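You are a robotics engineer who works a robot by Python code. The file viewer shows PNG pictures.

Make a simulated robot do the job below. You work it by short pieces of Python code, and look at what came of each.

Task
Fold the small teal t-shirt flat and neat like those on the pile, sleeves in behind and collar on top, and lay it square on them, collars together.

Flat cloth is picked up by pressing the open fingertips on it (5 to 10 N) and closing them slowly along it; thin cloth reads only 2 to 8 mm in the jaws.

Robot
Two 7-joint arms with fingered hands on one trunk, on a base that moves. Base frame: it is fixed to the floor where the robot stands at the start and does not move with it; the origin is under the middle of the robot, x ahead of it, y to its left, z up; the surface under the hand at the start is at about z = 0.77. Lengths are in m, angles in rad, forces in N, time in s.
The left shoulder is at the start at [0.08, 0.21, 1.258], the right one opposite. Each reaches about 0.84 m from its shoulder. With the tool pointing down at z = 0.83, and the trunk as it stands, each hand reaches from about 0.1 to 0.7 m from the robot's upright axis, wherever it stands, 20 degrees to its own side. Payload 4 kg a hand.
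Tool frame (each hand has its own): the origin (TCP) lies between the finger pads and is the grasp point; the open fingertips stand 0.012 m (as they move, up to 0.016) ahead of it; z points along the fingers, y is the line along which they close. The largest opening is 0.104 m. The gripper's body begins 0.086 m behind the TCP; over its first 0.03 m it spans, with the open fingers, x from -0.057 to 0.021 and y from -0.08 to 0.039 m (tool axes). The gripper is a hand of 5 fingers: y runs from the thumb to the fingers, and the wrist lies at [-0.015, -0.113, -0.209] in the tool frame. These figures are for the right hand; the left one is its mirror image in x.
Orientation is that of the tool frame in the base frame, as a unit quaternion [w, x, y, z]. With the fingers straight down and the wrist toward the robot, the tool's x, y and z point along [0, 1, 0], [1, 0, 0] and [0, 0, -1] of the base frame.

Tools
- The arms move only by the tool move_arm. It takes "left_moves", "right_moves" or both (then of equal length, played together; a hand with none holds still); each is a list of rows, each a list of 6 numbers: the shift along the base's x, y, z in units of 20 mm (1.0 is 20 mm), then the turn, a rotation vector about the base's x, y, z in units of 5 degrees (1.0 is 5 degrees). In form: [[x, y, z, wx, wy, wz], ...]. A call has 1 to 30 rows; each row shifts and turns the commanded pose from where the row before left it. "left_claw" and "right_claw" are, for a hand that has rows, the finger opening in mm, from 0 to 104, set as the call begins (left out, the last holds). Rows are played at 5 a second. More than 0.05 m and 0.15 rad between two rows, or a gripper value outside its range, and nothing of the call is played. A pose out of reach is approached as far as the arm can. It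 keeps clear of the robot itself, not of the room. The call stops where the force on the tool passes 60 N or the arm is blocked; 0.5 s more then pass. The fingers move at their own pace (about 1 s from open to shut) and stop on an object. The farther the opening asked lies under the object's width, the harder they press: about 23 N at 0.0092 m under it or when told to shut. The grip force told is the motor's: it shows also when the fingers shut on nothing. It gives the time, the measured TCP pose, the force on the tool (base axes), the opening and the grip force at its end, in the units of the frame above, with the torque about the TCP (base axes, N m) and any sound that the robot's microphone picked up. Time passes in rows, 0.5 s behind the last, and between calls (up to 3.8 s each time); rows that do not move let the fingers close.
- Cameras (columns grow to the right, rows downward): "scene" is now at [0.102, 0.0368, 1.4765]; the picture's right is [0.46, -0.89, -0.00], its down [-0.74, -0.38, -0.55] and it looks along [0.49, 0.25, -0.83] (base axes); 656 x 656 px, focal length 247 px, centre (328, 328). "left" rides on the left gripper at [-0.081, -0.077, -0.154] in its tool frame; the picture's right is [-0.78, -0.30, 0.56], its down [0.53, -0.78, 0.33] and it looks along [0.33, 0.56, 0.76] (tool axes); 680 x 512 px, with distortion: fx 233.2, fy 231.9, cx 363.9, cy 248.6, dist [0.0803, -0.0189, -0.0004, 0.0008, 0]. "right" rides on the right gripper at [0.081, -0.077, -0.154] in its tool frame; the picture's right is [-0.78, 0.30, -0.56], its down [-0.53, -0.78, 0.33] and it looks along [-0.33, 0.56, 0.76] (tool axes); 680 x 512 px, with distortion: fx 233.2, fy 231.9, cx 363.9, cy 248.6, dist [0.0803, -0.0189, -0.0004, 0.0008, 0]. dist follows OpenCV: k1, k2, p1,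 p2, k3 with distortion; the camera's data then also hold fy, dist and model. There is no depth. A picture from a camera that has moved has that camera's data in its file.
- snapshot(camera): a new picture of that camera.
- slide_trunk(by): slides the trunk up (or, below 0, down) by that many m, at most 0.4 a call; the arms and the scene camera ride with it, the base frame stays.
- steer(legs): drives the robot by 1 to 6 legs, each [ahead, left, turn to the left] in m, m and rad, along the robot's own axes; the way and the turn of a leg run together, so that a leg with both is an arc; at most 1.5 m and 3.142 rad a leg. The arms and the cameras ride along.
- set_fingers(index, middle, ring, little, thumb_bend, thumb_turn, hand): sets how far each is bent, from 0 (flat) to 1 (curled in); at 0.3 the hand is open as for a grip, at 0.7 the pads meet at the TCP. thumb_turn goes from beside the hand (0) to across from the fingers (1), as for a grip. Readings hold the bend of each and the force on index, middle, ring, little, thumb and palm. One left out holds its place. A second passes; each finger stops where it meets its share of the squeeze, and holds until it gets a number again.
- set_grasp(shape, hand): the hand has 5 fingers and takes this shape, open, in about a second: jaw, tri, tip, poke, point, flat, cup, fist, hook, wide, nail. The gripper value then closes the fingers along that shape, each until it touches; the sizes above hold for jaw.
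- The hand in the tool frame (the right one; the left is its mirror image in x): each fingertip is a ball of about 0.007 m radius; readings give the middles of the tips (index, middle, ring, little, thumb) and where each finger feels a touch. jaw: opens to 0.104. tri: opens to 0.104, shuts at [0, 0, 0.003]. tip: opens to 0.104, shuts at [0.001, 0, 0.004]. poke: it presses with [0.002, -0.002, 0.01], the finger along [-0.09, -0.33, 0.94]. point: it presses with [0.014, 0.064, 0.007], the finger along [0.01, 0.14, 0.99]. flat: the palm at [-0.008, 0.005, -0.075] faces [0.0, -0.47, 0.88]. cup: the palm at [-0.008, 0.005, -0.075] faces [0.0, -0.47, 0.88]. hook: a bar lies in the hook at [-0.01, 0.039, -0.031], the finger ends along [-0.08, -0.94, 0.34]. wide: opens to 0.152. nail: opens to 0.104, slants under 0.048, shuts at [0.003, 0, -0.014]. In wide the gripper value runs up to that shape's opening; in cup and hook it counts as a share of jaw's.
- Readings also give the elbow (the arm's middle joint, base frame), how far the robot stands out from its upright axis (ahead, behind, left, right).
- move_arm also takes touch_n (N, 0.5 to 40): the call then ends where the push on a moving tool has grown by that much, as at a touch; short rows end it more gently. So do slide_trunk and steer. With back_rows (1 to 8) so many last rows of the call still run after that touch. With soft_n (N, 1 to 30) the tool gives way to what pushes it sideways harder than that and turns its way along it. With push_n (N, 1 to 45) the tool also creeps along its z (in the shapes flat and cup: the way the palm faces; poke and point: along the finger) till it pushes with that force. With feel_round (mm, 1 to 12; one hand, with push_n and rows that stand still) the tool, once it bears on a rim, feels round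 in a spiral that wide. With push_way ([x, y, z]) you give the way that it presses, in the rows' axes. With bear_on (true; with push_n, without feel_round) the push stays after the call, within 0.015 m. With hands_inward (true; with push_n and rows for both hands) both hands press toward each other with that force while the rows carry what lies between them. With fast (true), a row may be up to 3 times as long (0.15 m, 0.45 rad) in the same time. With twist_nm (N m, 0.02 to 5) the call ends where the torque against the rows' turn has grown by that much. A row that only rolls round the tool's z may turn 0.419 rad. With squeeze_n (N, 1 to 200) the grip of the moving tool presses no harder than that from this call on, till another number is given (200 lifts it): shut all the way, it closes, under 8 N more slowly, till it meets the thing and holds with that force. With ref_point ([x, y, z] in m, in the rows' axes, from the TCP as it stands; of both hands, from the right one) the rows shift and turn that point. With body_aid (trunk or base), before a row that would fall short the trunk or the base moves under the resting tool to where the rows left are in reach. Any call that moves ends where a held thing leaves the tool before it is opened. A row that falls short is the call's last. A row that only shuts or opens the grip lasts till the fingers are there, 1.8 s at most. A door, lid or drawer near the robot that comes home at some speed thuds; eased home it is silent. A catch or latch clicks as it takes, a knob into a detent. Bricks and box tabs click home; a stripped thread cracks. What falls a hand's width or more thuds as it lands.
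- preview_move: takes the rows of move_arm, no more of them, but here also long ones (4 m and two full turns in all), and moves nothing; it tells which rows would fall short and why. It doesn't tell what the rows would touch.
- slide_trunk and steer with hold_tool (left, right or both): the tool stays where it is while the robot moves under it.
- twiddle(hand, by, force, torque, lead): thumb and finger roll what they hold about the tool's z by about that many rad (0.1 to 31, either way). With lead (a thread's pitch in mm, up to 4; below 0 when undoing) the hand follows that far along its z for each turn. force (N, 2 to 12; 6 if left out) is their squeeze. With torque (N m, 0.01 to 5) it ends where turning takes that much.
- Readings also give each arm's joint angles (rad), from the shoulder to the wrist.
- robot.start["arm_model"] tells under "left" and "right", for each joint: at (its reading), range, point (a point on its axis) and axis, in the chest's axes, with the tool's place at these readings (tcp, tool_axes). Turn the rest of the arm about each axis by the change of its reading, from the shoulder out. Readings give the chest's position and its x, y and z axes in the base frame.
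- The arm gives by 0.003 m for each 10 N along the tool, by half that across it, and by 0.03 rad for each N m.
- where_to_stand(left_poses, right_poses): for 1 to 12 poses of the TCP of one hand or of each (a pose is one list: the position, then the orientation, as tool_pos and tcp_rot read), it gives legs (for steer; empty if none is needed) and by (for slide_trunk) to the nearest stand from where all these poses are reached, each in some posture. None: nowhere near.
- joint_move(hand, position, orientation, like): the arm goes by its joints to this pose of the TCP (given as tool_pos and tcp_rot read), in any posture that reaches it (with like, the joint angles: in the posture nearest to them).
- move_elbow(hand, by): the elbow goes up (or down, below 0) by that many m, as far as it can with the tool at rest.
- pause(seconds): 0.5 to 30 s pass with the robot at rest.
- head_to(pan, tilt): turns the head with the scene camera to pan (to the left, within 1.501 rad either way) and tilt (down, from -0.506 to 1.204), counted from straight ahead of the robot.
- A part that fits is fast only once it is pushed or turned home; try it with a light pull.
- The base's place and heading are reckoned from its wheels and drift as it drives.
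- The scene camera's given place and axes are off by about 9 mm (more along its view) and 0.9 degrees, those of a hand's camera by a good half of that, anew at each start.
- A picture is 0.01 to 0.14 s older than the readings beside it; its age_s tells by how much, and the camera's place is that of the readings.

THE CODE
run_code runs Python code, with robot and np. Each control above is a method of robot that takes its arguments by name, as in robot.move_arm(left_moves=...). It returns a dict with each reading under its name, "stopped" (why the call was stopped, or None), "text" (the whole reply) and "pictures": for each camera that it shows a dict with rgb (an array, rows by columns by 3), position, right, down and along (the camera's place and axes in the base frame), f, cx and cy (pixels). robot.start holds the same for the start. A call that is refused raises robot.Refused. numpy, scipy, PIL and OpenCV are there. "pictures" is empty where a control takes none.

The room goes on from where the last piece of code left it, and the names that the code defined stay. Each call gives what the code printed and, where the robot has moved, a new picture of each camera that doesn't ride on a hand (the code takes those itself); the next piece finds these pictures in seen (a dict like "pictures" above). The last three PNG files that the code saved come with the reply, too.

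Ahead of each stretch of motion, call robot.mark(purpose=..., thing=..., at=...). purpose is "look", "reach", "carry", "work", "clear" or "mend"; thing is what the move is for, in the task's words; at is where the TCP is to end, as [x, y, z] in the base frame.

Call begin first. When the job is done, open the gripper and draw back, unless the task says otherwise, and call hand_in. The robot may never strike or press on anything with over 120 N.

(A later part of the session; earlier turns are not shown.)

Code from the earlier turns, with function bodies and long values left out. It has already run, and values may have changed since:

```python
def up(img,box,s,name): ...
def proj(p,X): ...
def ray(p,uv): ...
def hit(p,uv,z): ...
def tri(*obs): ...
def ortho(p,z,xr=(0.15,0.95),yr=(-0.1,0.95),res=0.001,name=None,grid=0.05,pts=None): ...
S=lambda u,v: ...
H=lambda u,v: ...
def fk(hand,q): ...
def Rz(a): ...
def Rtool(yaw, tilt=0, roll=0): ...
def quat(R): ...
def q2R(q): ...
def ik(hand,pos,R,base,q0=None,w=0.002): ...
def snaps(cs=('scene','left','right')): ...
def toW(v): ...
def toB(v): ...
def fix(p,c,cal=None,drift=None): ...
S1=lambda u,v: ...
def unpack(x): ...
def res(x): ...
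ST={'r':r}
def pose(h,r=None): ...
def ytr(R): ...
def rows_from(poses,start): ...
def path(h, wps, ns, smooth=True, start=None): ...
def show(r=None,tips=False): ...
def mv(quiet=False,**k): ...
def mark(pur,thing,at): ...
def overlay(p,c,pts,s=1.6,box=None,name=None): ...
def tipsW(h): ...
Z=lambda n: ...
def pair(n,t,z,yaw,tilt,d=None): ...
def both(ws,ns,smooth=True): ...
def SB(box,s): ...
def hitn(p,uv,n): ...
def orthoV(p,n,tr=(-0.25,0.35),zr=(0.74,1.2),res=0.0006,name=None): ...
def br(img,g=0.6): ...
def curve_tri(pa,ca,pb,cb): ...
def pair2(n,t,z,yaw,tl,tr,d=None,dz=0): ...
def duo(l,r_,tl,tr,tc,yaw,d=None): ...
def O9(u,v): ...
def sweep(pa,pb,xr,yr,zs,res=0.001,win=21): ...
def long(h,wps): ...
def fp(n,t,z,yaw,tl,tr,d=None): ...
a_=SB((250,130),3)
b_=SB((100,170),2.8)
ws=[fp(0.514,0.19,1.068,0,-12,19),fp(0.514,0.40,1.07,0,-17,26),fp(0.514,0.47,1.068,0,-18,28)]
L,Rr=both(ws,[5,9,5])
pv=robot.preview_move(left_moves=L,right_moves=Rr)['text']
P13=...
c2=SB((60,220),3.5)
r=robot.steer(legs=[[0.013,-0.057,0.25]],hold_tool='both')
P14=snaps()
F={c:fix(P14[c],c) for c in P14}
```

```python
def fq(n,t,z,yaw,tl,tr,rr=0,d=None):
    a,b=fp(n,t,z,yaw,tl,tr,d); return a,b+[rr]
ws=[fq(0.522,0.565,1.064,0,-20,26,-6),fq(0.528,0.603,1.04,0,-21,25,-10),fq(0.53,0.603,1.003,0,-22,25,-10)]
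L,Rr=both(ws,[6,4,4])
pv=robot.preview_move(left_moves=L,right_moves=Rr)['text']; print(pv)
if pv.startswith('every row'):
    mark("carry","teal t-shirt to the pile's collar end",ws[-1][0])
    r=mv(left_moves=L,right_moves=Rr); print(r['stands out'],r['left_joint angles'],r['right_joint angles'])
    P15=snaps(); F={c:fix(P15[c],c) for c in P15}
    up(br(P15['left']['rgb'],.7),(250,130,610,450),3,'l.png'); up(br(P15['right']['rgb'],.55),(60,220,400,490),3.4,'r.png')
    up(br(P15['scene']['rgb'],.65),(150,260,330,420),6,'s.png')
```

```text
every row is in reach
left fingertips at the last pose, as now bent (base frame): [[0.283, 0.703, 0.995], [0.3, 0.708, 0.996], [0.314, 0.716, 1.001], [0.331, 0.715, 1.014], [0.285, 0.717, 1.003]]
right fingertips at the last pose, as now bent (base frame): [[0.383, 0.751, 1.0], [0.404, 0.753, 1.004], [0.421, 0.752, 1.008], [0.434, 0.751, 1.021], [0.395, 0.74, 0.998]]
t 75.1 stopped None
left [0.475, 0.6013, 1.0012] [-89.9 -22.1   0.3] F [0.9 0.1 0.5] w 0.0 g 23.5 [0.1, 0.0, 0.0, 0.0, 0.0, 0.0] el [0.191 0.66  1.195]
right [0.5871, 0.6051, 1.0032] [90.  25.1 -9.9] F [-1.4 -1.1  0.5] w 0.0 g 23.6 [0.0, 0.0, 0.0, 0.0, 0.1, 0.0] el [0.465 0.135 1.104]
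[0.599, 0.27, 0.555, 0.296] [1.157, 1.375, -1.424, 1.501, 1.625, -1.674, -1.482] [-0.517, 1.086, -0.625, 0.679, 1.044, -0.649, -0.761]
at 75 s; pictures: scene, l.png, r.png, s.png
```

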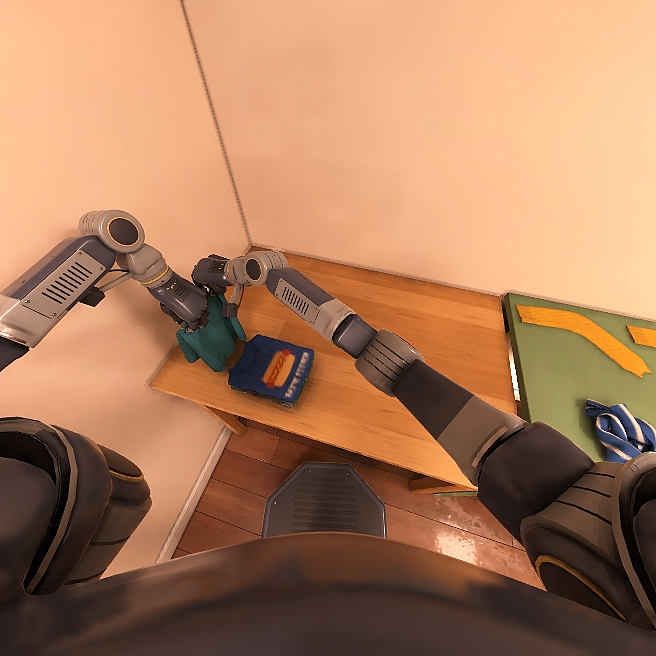

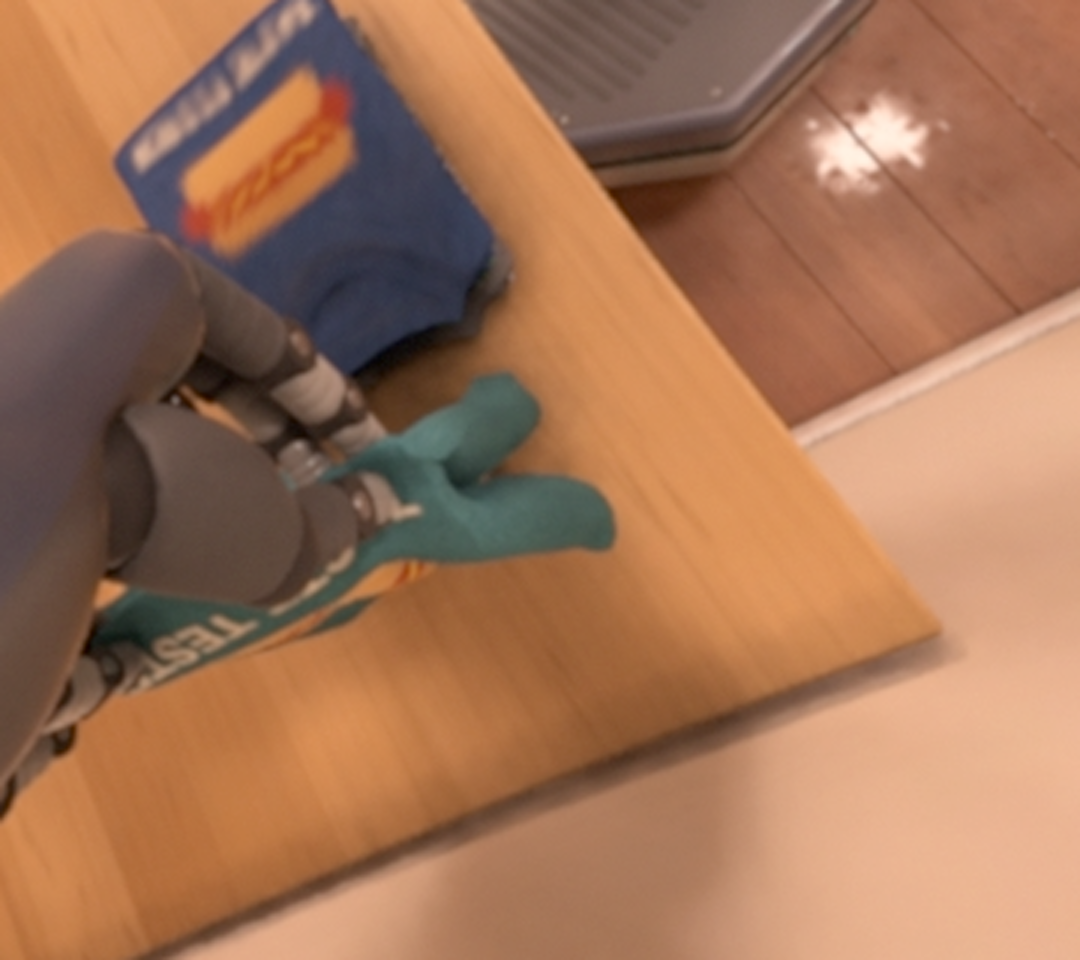

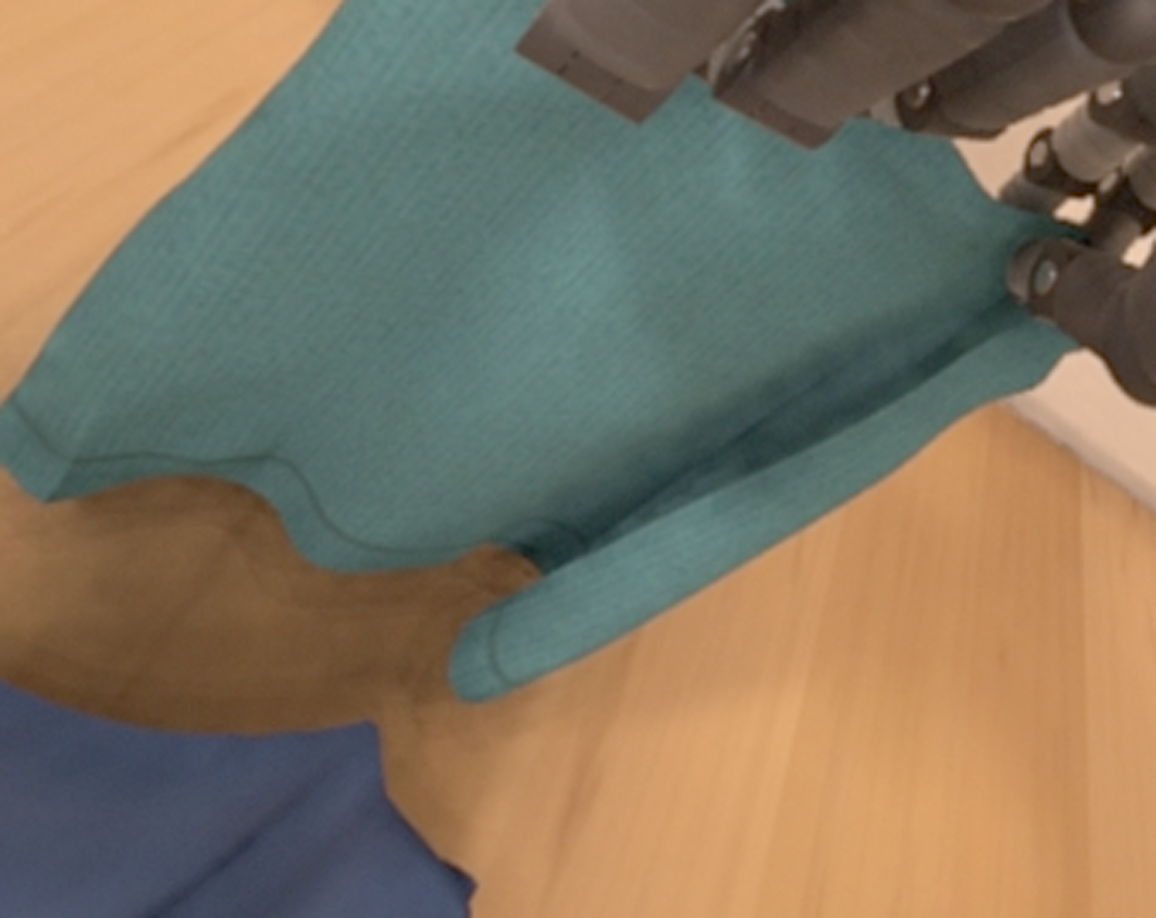

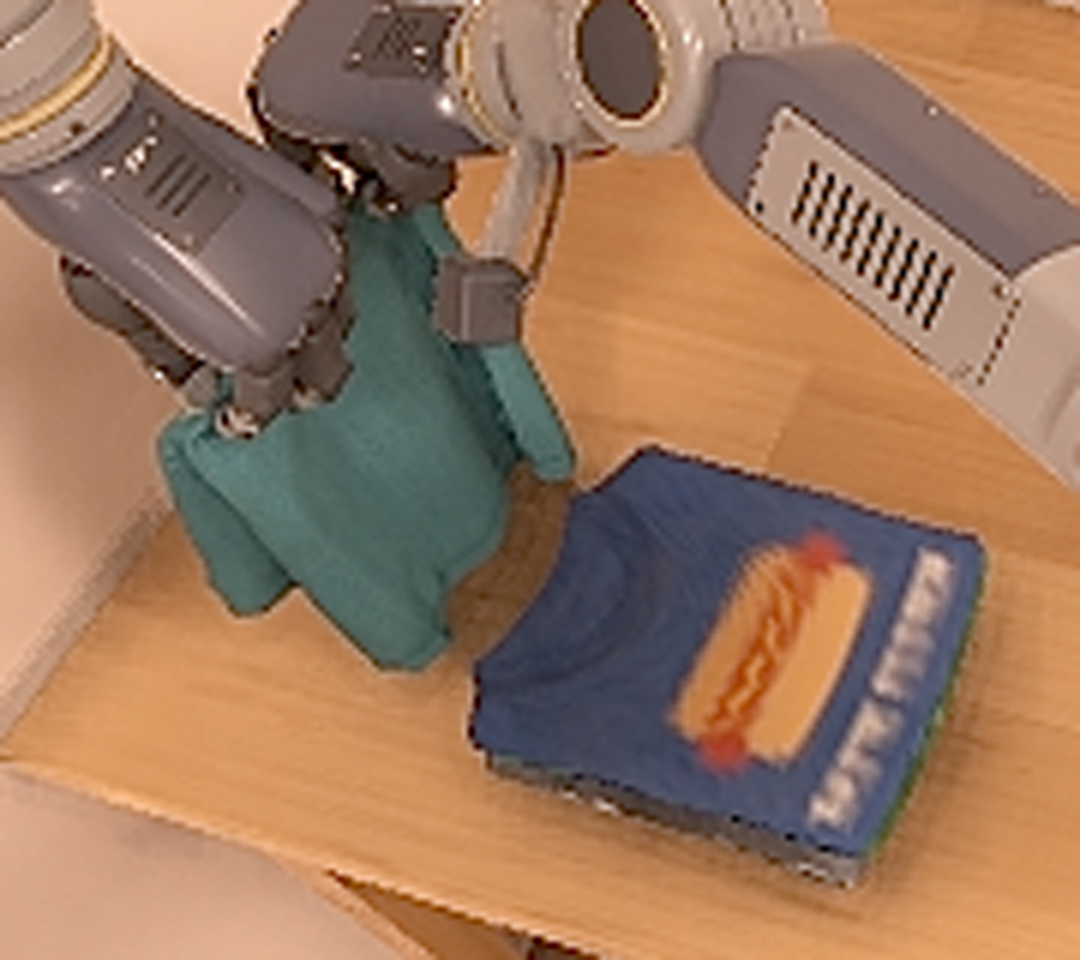

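```python
ws=[fq(0.53,0.555,1.0,0,-25,29,-10),fq(0.525,0.49,0.984,0,-31,36,-8),fq(0.517,0.432,0.946,0,-37,43,-5)]
L,Rr=both(ws,[5,7,7])
pv=robot.preview_move(left_moves=L,right_moves=Rr)['text']; print(pv)
if pv.startswith('every row'):
    mark("carry","teal t-shirt: lay it on the pile",ws[-1][0])
    r=mv(left_moves=L,right_moves=Rr); print(r['stands out'])
    P16=snaps(); F={c:fix(P16[c],c) for c in P16}
    up(br(P16['left']['rgb'],.7),(250,150,610,512),2.8,'l.png'); up(br(P16['right']['rgb'],.55),(40,180,420,470),3,'r.png')
    up(br(P16['scene']['rgb'],.65),(170,280,350,440),6,'s.png')
```

```text
every row is in reach
left fingertips at the last pose, as now bent (base frame): [[0.316, 0.538, 0.938], [0.333, 0.544, 0.939], [0.348, 0.551, 0.945], [0.366, 0.546, 0.956], [0.319, 0.55, 0.949]]
right fingertips at the last pose, as now bent (base frame): [[0.417, 0.58, 0.946], [0.439, 0.583, 0.948], [0.456, 0.582, 0.948], [0.472, 0.579, 0.959], [0.43, 0.571, 0.94]]
t 81.4 stopped None
left [0.4603, 0.4323, 0.9476] [-90.1 -37.   -0.1] F [ 1.8 -0.7 -0.1] w 0.0 g 23.1 [0.1, 0.1, 0.0, 0.0, 0.1, 0.1] el [0.285 0.631 1.181]
right [0.574, 0.4301, 0.9457] [89.8 42.9 -5.4] F [-1.  -0.6  1.4] w 0.0 g 23.5 [0.0, 0.0, 0.0, 0.1, 0.1, 0.0] el [ 0.379 -0.018  0.978]
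[0.542, 0.27, 0.5, 0.283]
at 81 s; pictures: scene, l.png, r.png, s.png
```

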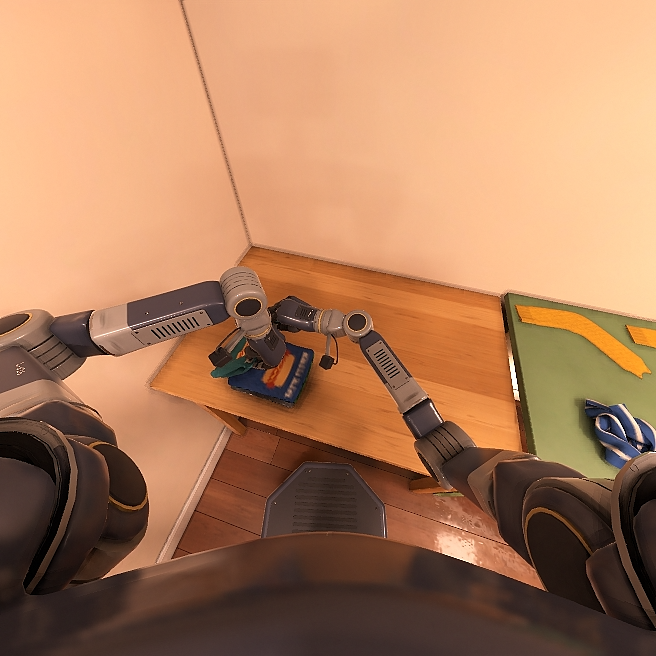

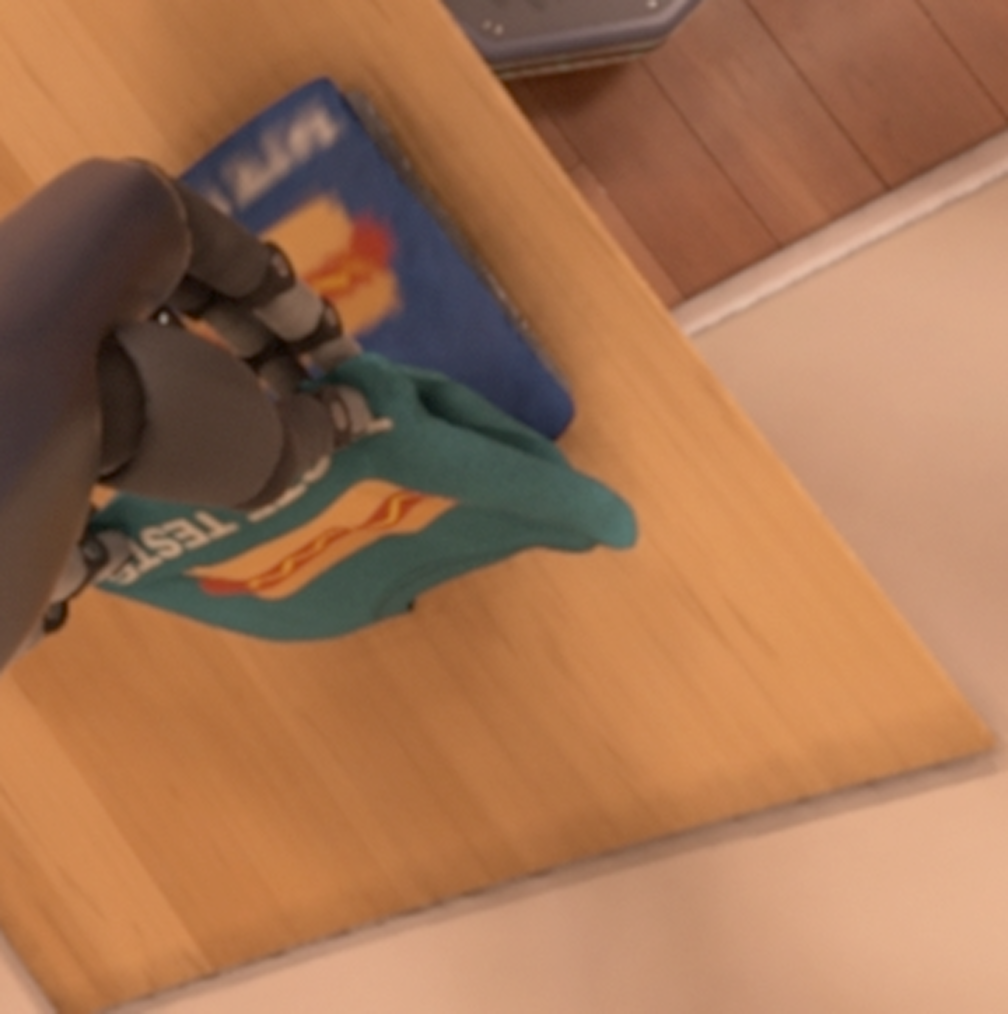

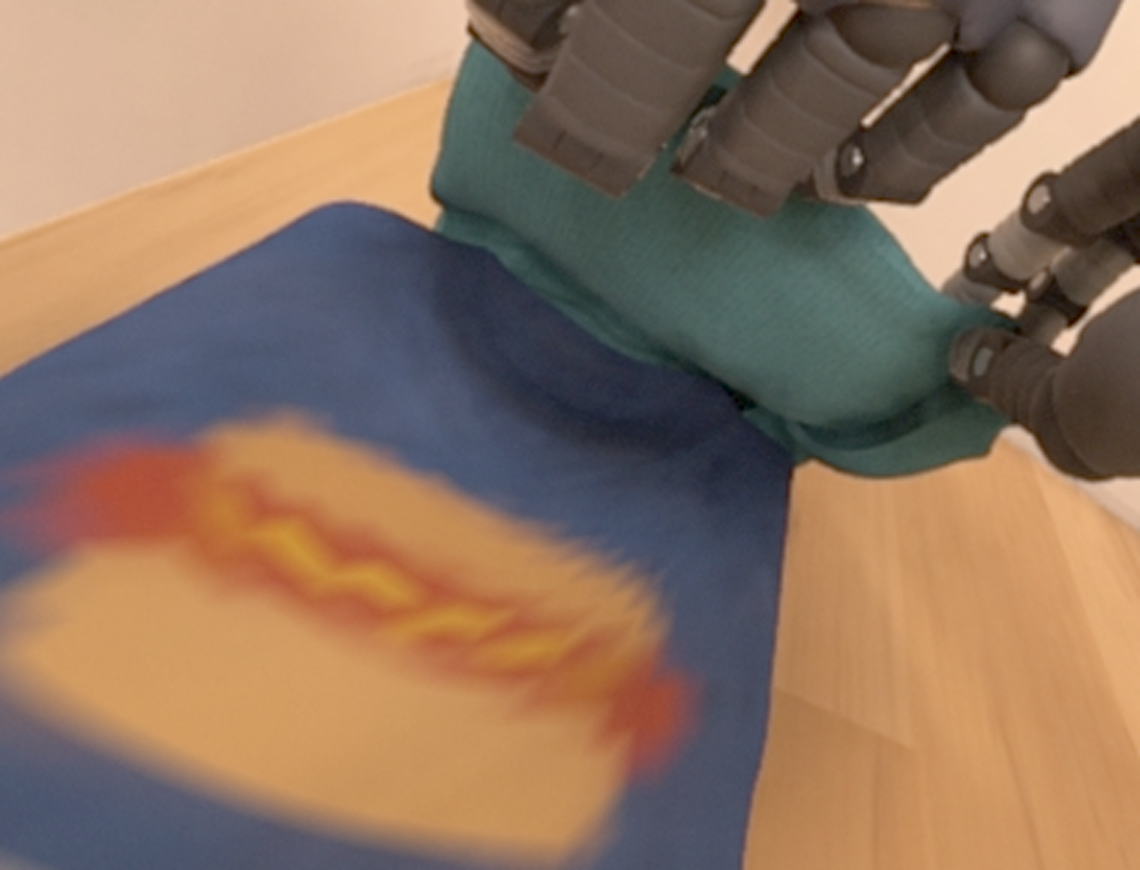

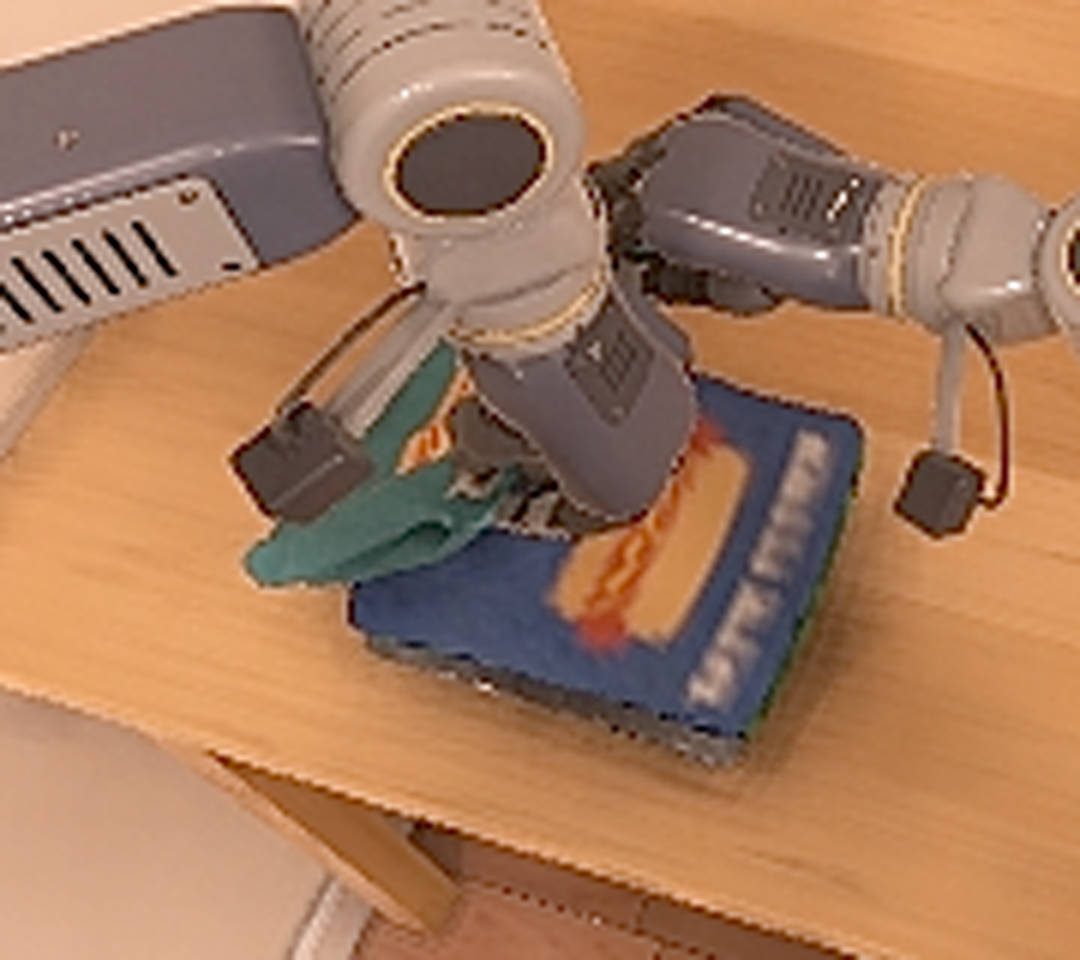

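```python
a2=SB((250,150),2.8); b2=SB((40,180),3); c3=SB((170,280),6)
print('shN',tri((F['scene'],c3(250,570)),(F['left'],a2(632,542))))
for nm_,uv in [('creaseN',(432,190)),('lowN',(437,228)),('crease mid',(620,330)),('creaseF',(790,420)),('far',(830,470))]:
    d=ray(F['right'],b2(*uv)); p0=F['right']['position']
    print(nm_,[p0+d*(t-p0[1])/d[1] for t in (0.52,0.545,0.57)])
print('neckF',[hit(F['left'],a2(410,608),z) for z in (0.80,0.82,0.84)])
ortho(F['scene'],0.82,xr=(0.38,0.66),yr=(0.27,0.65),res=0.0004,grid=0.02,name='o1.png')
up(br(P16['right']['rgb'],.5),(160,220,360,350),6,'r.png')
up(br(P16['left']['rgb'],.5),(330,250,500,400),6,'l.png')
```

```text
shN (array([0.434, 0.586, 0.817]), [0.0012798789902668424, 0.001279878990266733])
creaseN [array([0.436, 0.52 , 0.846]), array([0.432, 0.545, 0.831]), array([0.427, 0.57 , 0.816])]
lowN [array([0.444, 0.52 , 0.835]), array([0.44 , 0.545, 0.819]), array([0.436, 0.57 , 0.803])]
crease mid [array([0.509, 0.52 , 0.836]), array([0.511, 0.545, 0.82 ]), array([0.514, 0.57 , 0.804])]
creaseF [array([0.582, 0.52 , 0.84 ]), array([0.592, 0.545, 0.825]), array([0.602, 0.57 , 0.809])]
far [array([0.611, 0.52 , 0.83 ]), array([0.624, 0.545, 0.814]), array([0.637, 0.57 , 0.797])]
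neckF [array([0.559, 0.584, 0.8  ]), array([0.548, 0.572, 0.82 ]), array([0.536, 0.561, 0.84 ])]
at 81 s; pictures: o1.png, r.png, l.png
```

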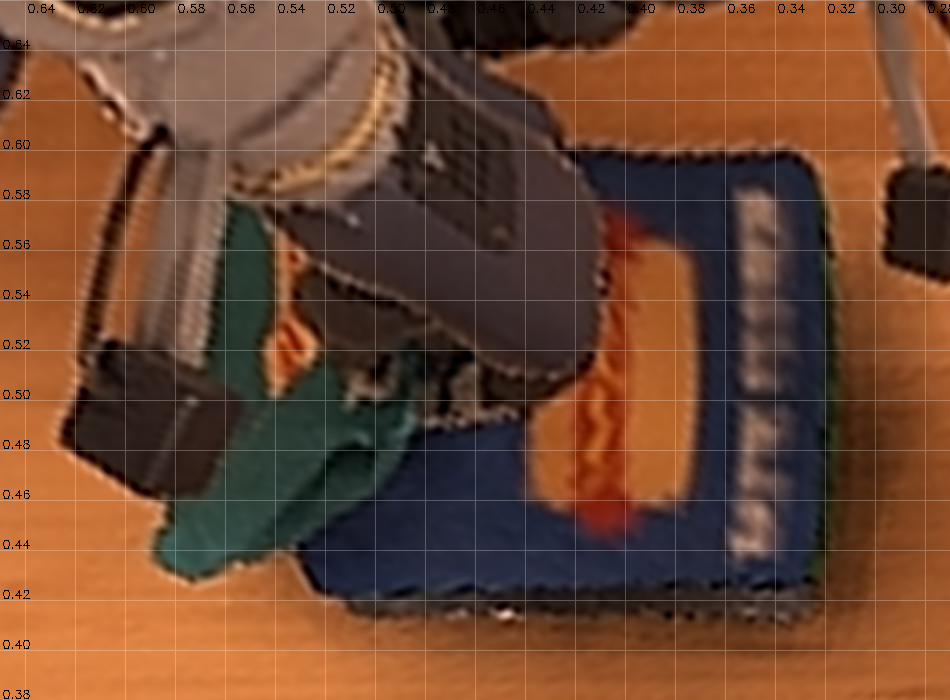

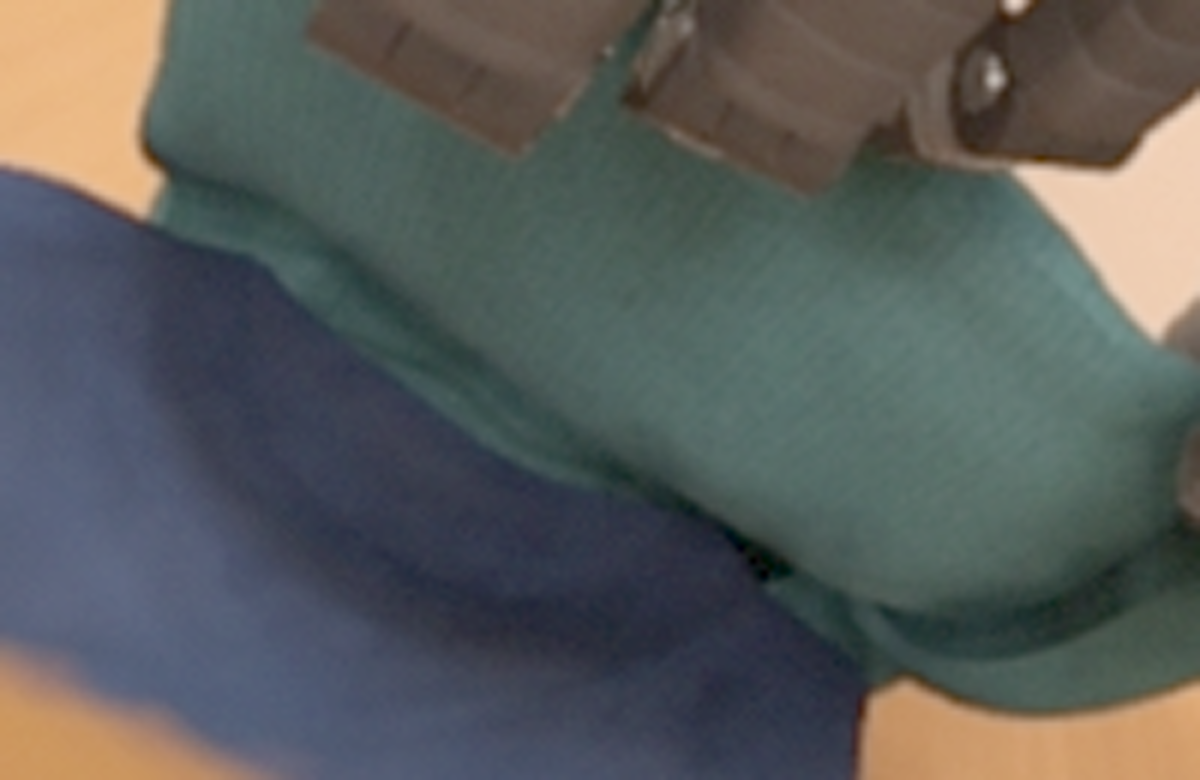

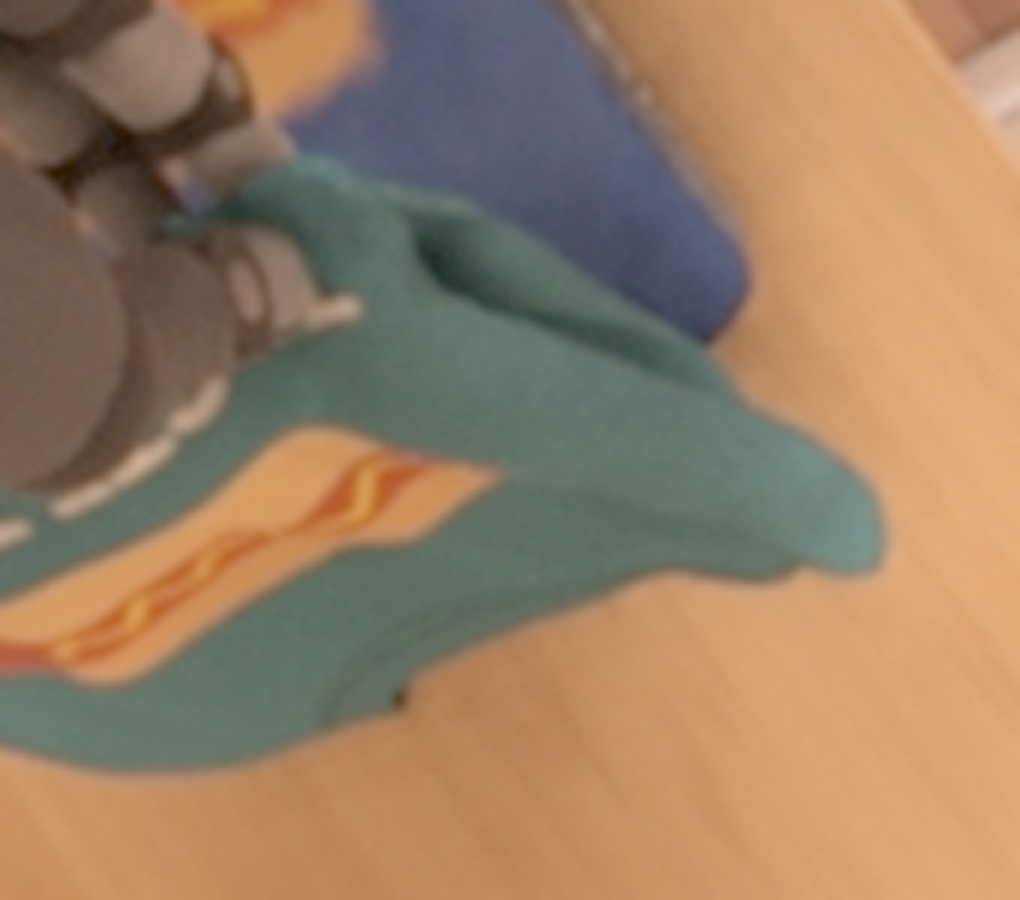

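```python
ws=[fq(0.514,0.385,0.92,0,-41,47,-3),fq(0.512,0.347,0.878,0,-45,52,0)]
L,Rr=both(ws,[6,7])
pv=robot.preview_move(left_moves=L,right_moves=Rr)['text']; print(pv)
if pv.startswith('every row'):
    mark("carry","teal t-shirt: lay it on the pile",ws[-1][0])
    r=mv(left_moves=L,right_moves=Rr)
    P17=snaps(); F={c:fix(P17[c],c) for c in P17}
    up(br(P17['left']['rgb'],.7),(250,150,610,512),2.8,'l.png'); up(br(P17['right']['rgb'],.55),(40,130,420,420),3,'r.png')
    up(br(P17['scene']['rgb'],.65),(170,280,350,440),6,'s.png')
```

```text
every row is in reach
left fingertips at the last pose, as now bent (base frame): [[0.335, 0.456, 0.868], [0.352, 0.462, 0.87], [0.367, 0.467, 0.876], [0.386, 0.462, 0.885], [0.339, 0.466, 0.88]]
right fingertips at the last pose, as now bent (base frame): [[0.435, 0.498, 0.881], [0.457, 0.501, 0.88], [0.474, 0.501, 0.878], [0.491, 0.496, 0.886], [0.446, 0.491, 0.873]]
t 85.0 stopped None
left [0.4579, 0.3463, 0.8775] [-90.1 -45.   -0.3] F [ 0.2 -0.4 -0.4] w 0.0 g 22.5 [0.1, 0.0, 0.0, 0.1, 0.1, 0.0] el [0.368 0.559 1.141]
right [0.5676, 0.3479, 0.8787] [90.4 51.9  0.3] F [-0.1  0.6 -0.7] w 0.0 g 22.7 [0.1, 0.0, 0.0, 0.0, 0.1, 0.0] el [ 0.326 -0.038  0.965]
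at 85 s; pictures: scene, l.png, r.png, s.png
```

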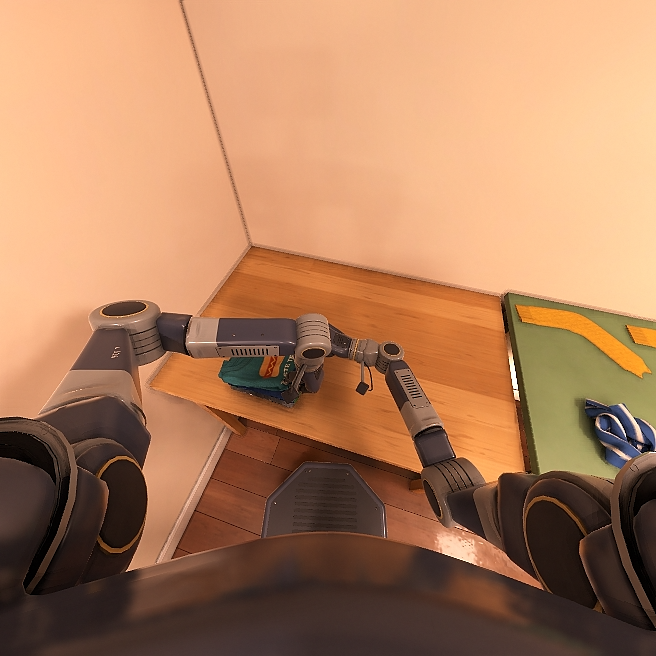

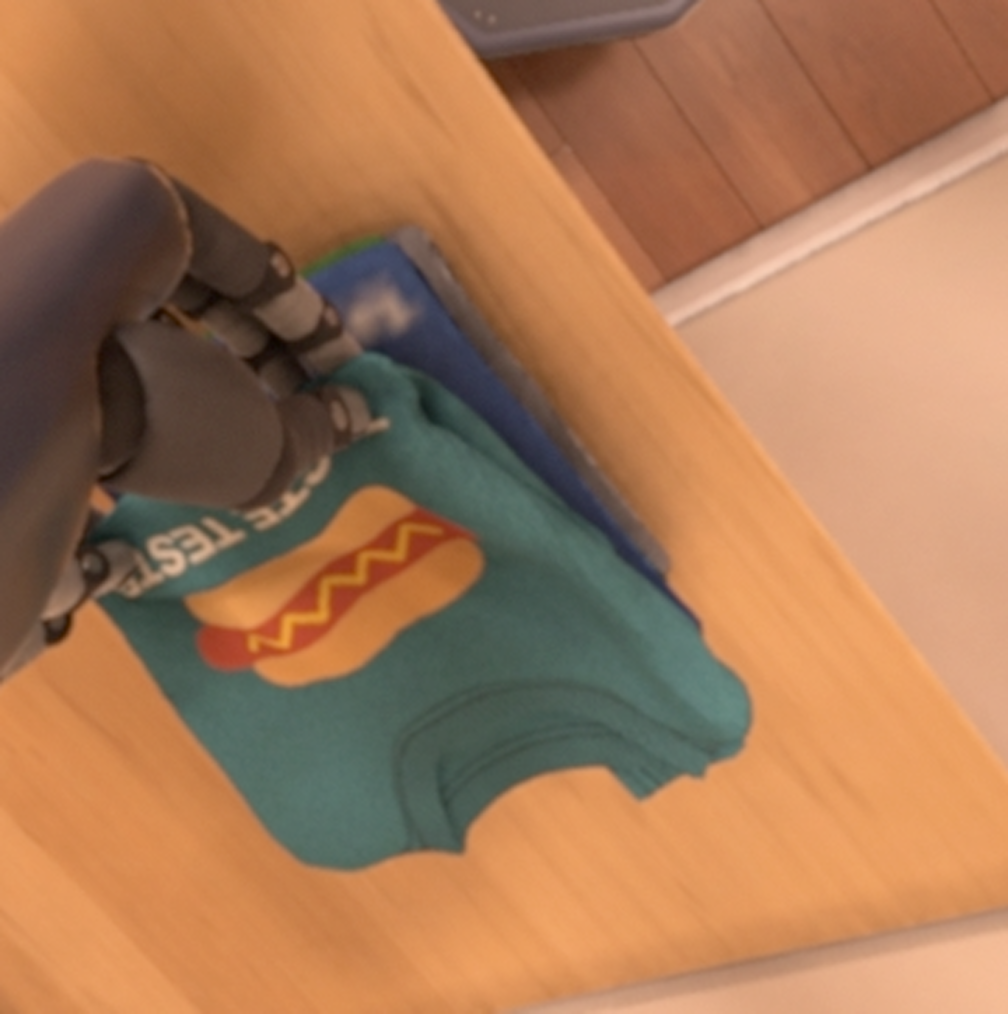

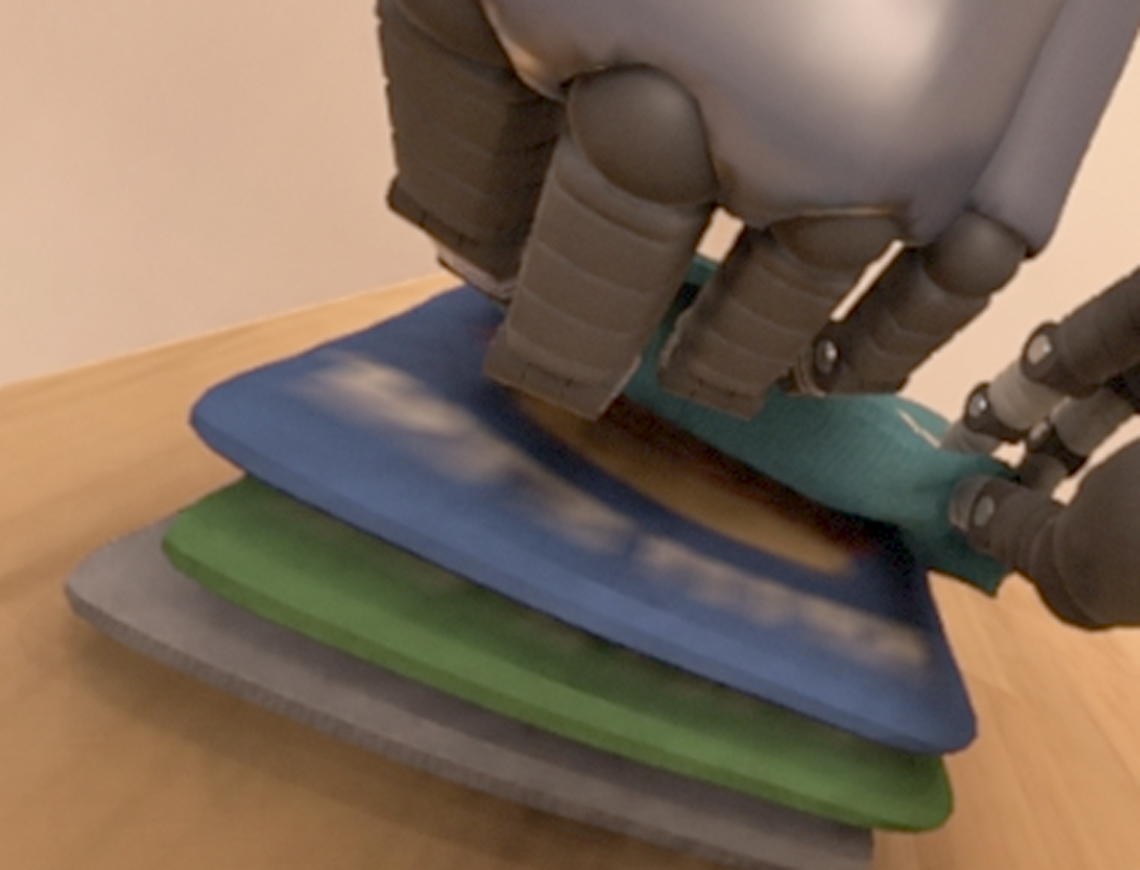

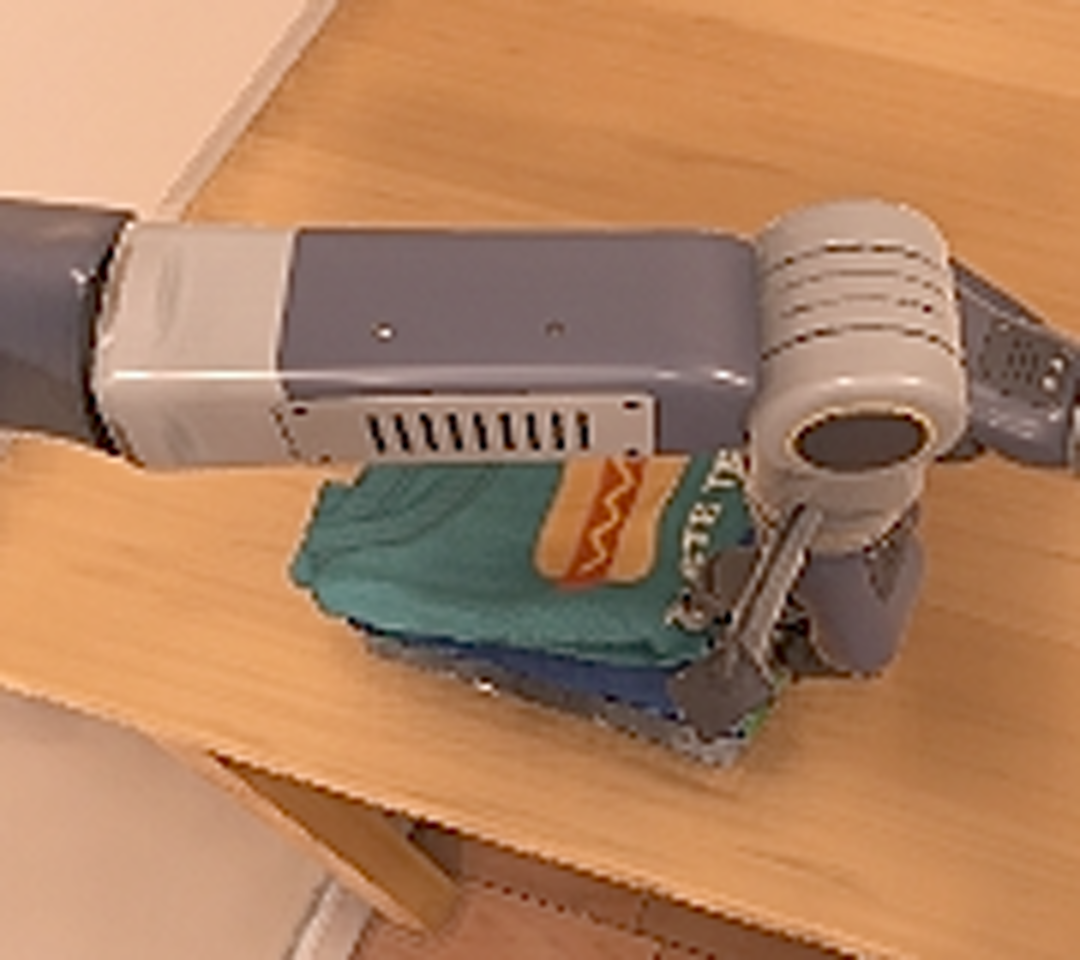

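```python
b3=SB((40,130),3)
print('neckN',tri((F['scene'],c3(292,574)),(F['left'],a2(705,777))))
print('corner',tri((F['scene'],c3(325,485)),(F['left'],a2(640,798))))
print('hotdog',tri((F['scene'],c3(538,565)),(F['left'],a2(484,565))))
ortho(F['left'],0.85,xr=(0.38,0.66),yr=(0.27,0.65),res=0.0004,grid=0.02,name='o2.png')
ortho(F['scene'],0.85,xr=(0.38,0.66),yr=(0.27,0.65),res=0.0004,grid=0.02,name='o1.png')
up(br(P17['left']['rgb'],.55),(370,350,540,480),6,'l.png')
```

```text
neckN (array([0.437, 0.545, 0.85 ]), [0.008131311478588622, 0.008131311478588648])
corner (array([0.476, 0.559, 0.842]), [0.0008951502773212965, 0.00089515027732142])
hotdog (array([0.465, 0.44 , 0.847]), [0.0017402529083898007, 0.001740252908389616])
at 85 s; pictures: o2.png, o1.png, l.png
```

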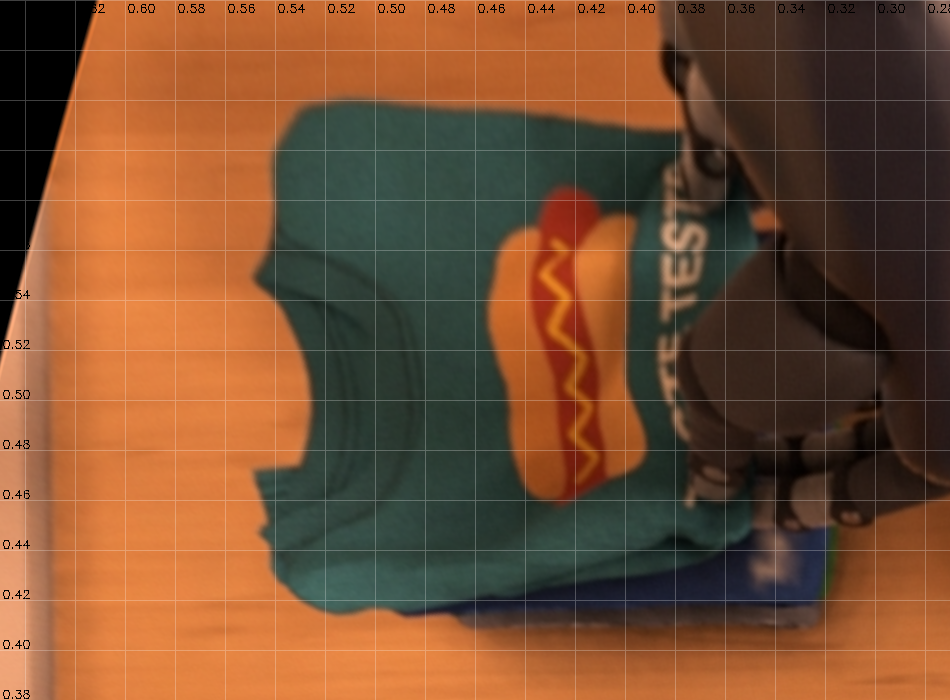

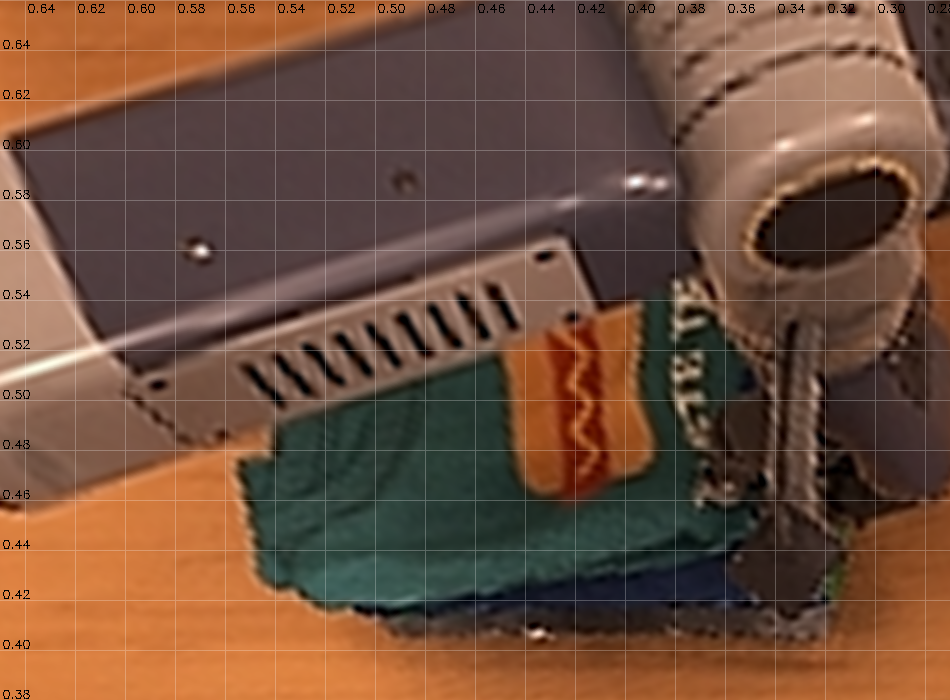

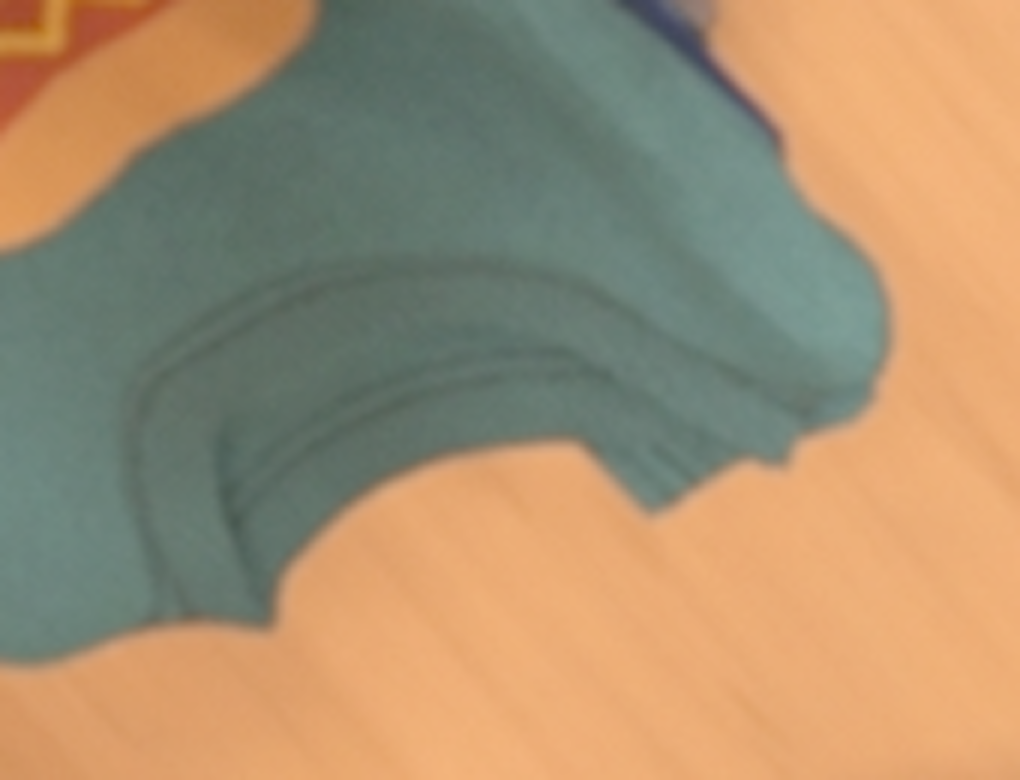

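```python
ws=[fq(0.511,0.336,0.866,0,-47,53,0),fq(0.510,0.330,0.852,0,-48,54,0)]
L,Rr=both(ws,[3,3])
mark("carry","teal t-shirt: set its fold on the pile's",ws[-1][0])
r=mv(left_moves=L,right_moves=Rr,touch_n=5)
P18=snaps(); F={c:fix(P18[c],c) for c in P18}
ortho(F['left'],0.85,xr=(0.38,0.66),yr=(0.27,0.65),res=0.0004,grid=0.02,name='o2.png')
ortho(F['scene'],0.85,xr=(0.38,0.66),yr=(0.27,0.65),res=0.0004,grid=0.02,name='o1.png')
up(br(P18['right']['rgb'],.55),(40,130,420,420),3,'r.png')
```

```text
t 87.0 stopped None
left [0.4527, 0.3301, 0.8518] [-90.1 -47.6  -0. ] F [ 0.1 -0.3 -0.7] w 0.0 g 22.4 [0.0, 0.0, 0.0, 0.1, 0.1, 0.0] el [0.381 0.534 1.132]
right [0.5658, 0.3303, 0.8531] [89.8 54.3  0.1] F [-1.2  0.3  0.9] w 0.0 g 23.0 [0.0, 0.0, 0.0, 0.0, 0.0, 0.0] el [ 0.321 -0.038  0.963]
at 87 s; pictures: scene, o2.png, o1.png, r.png
```

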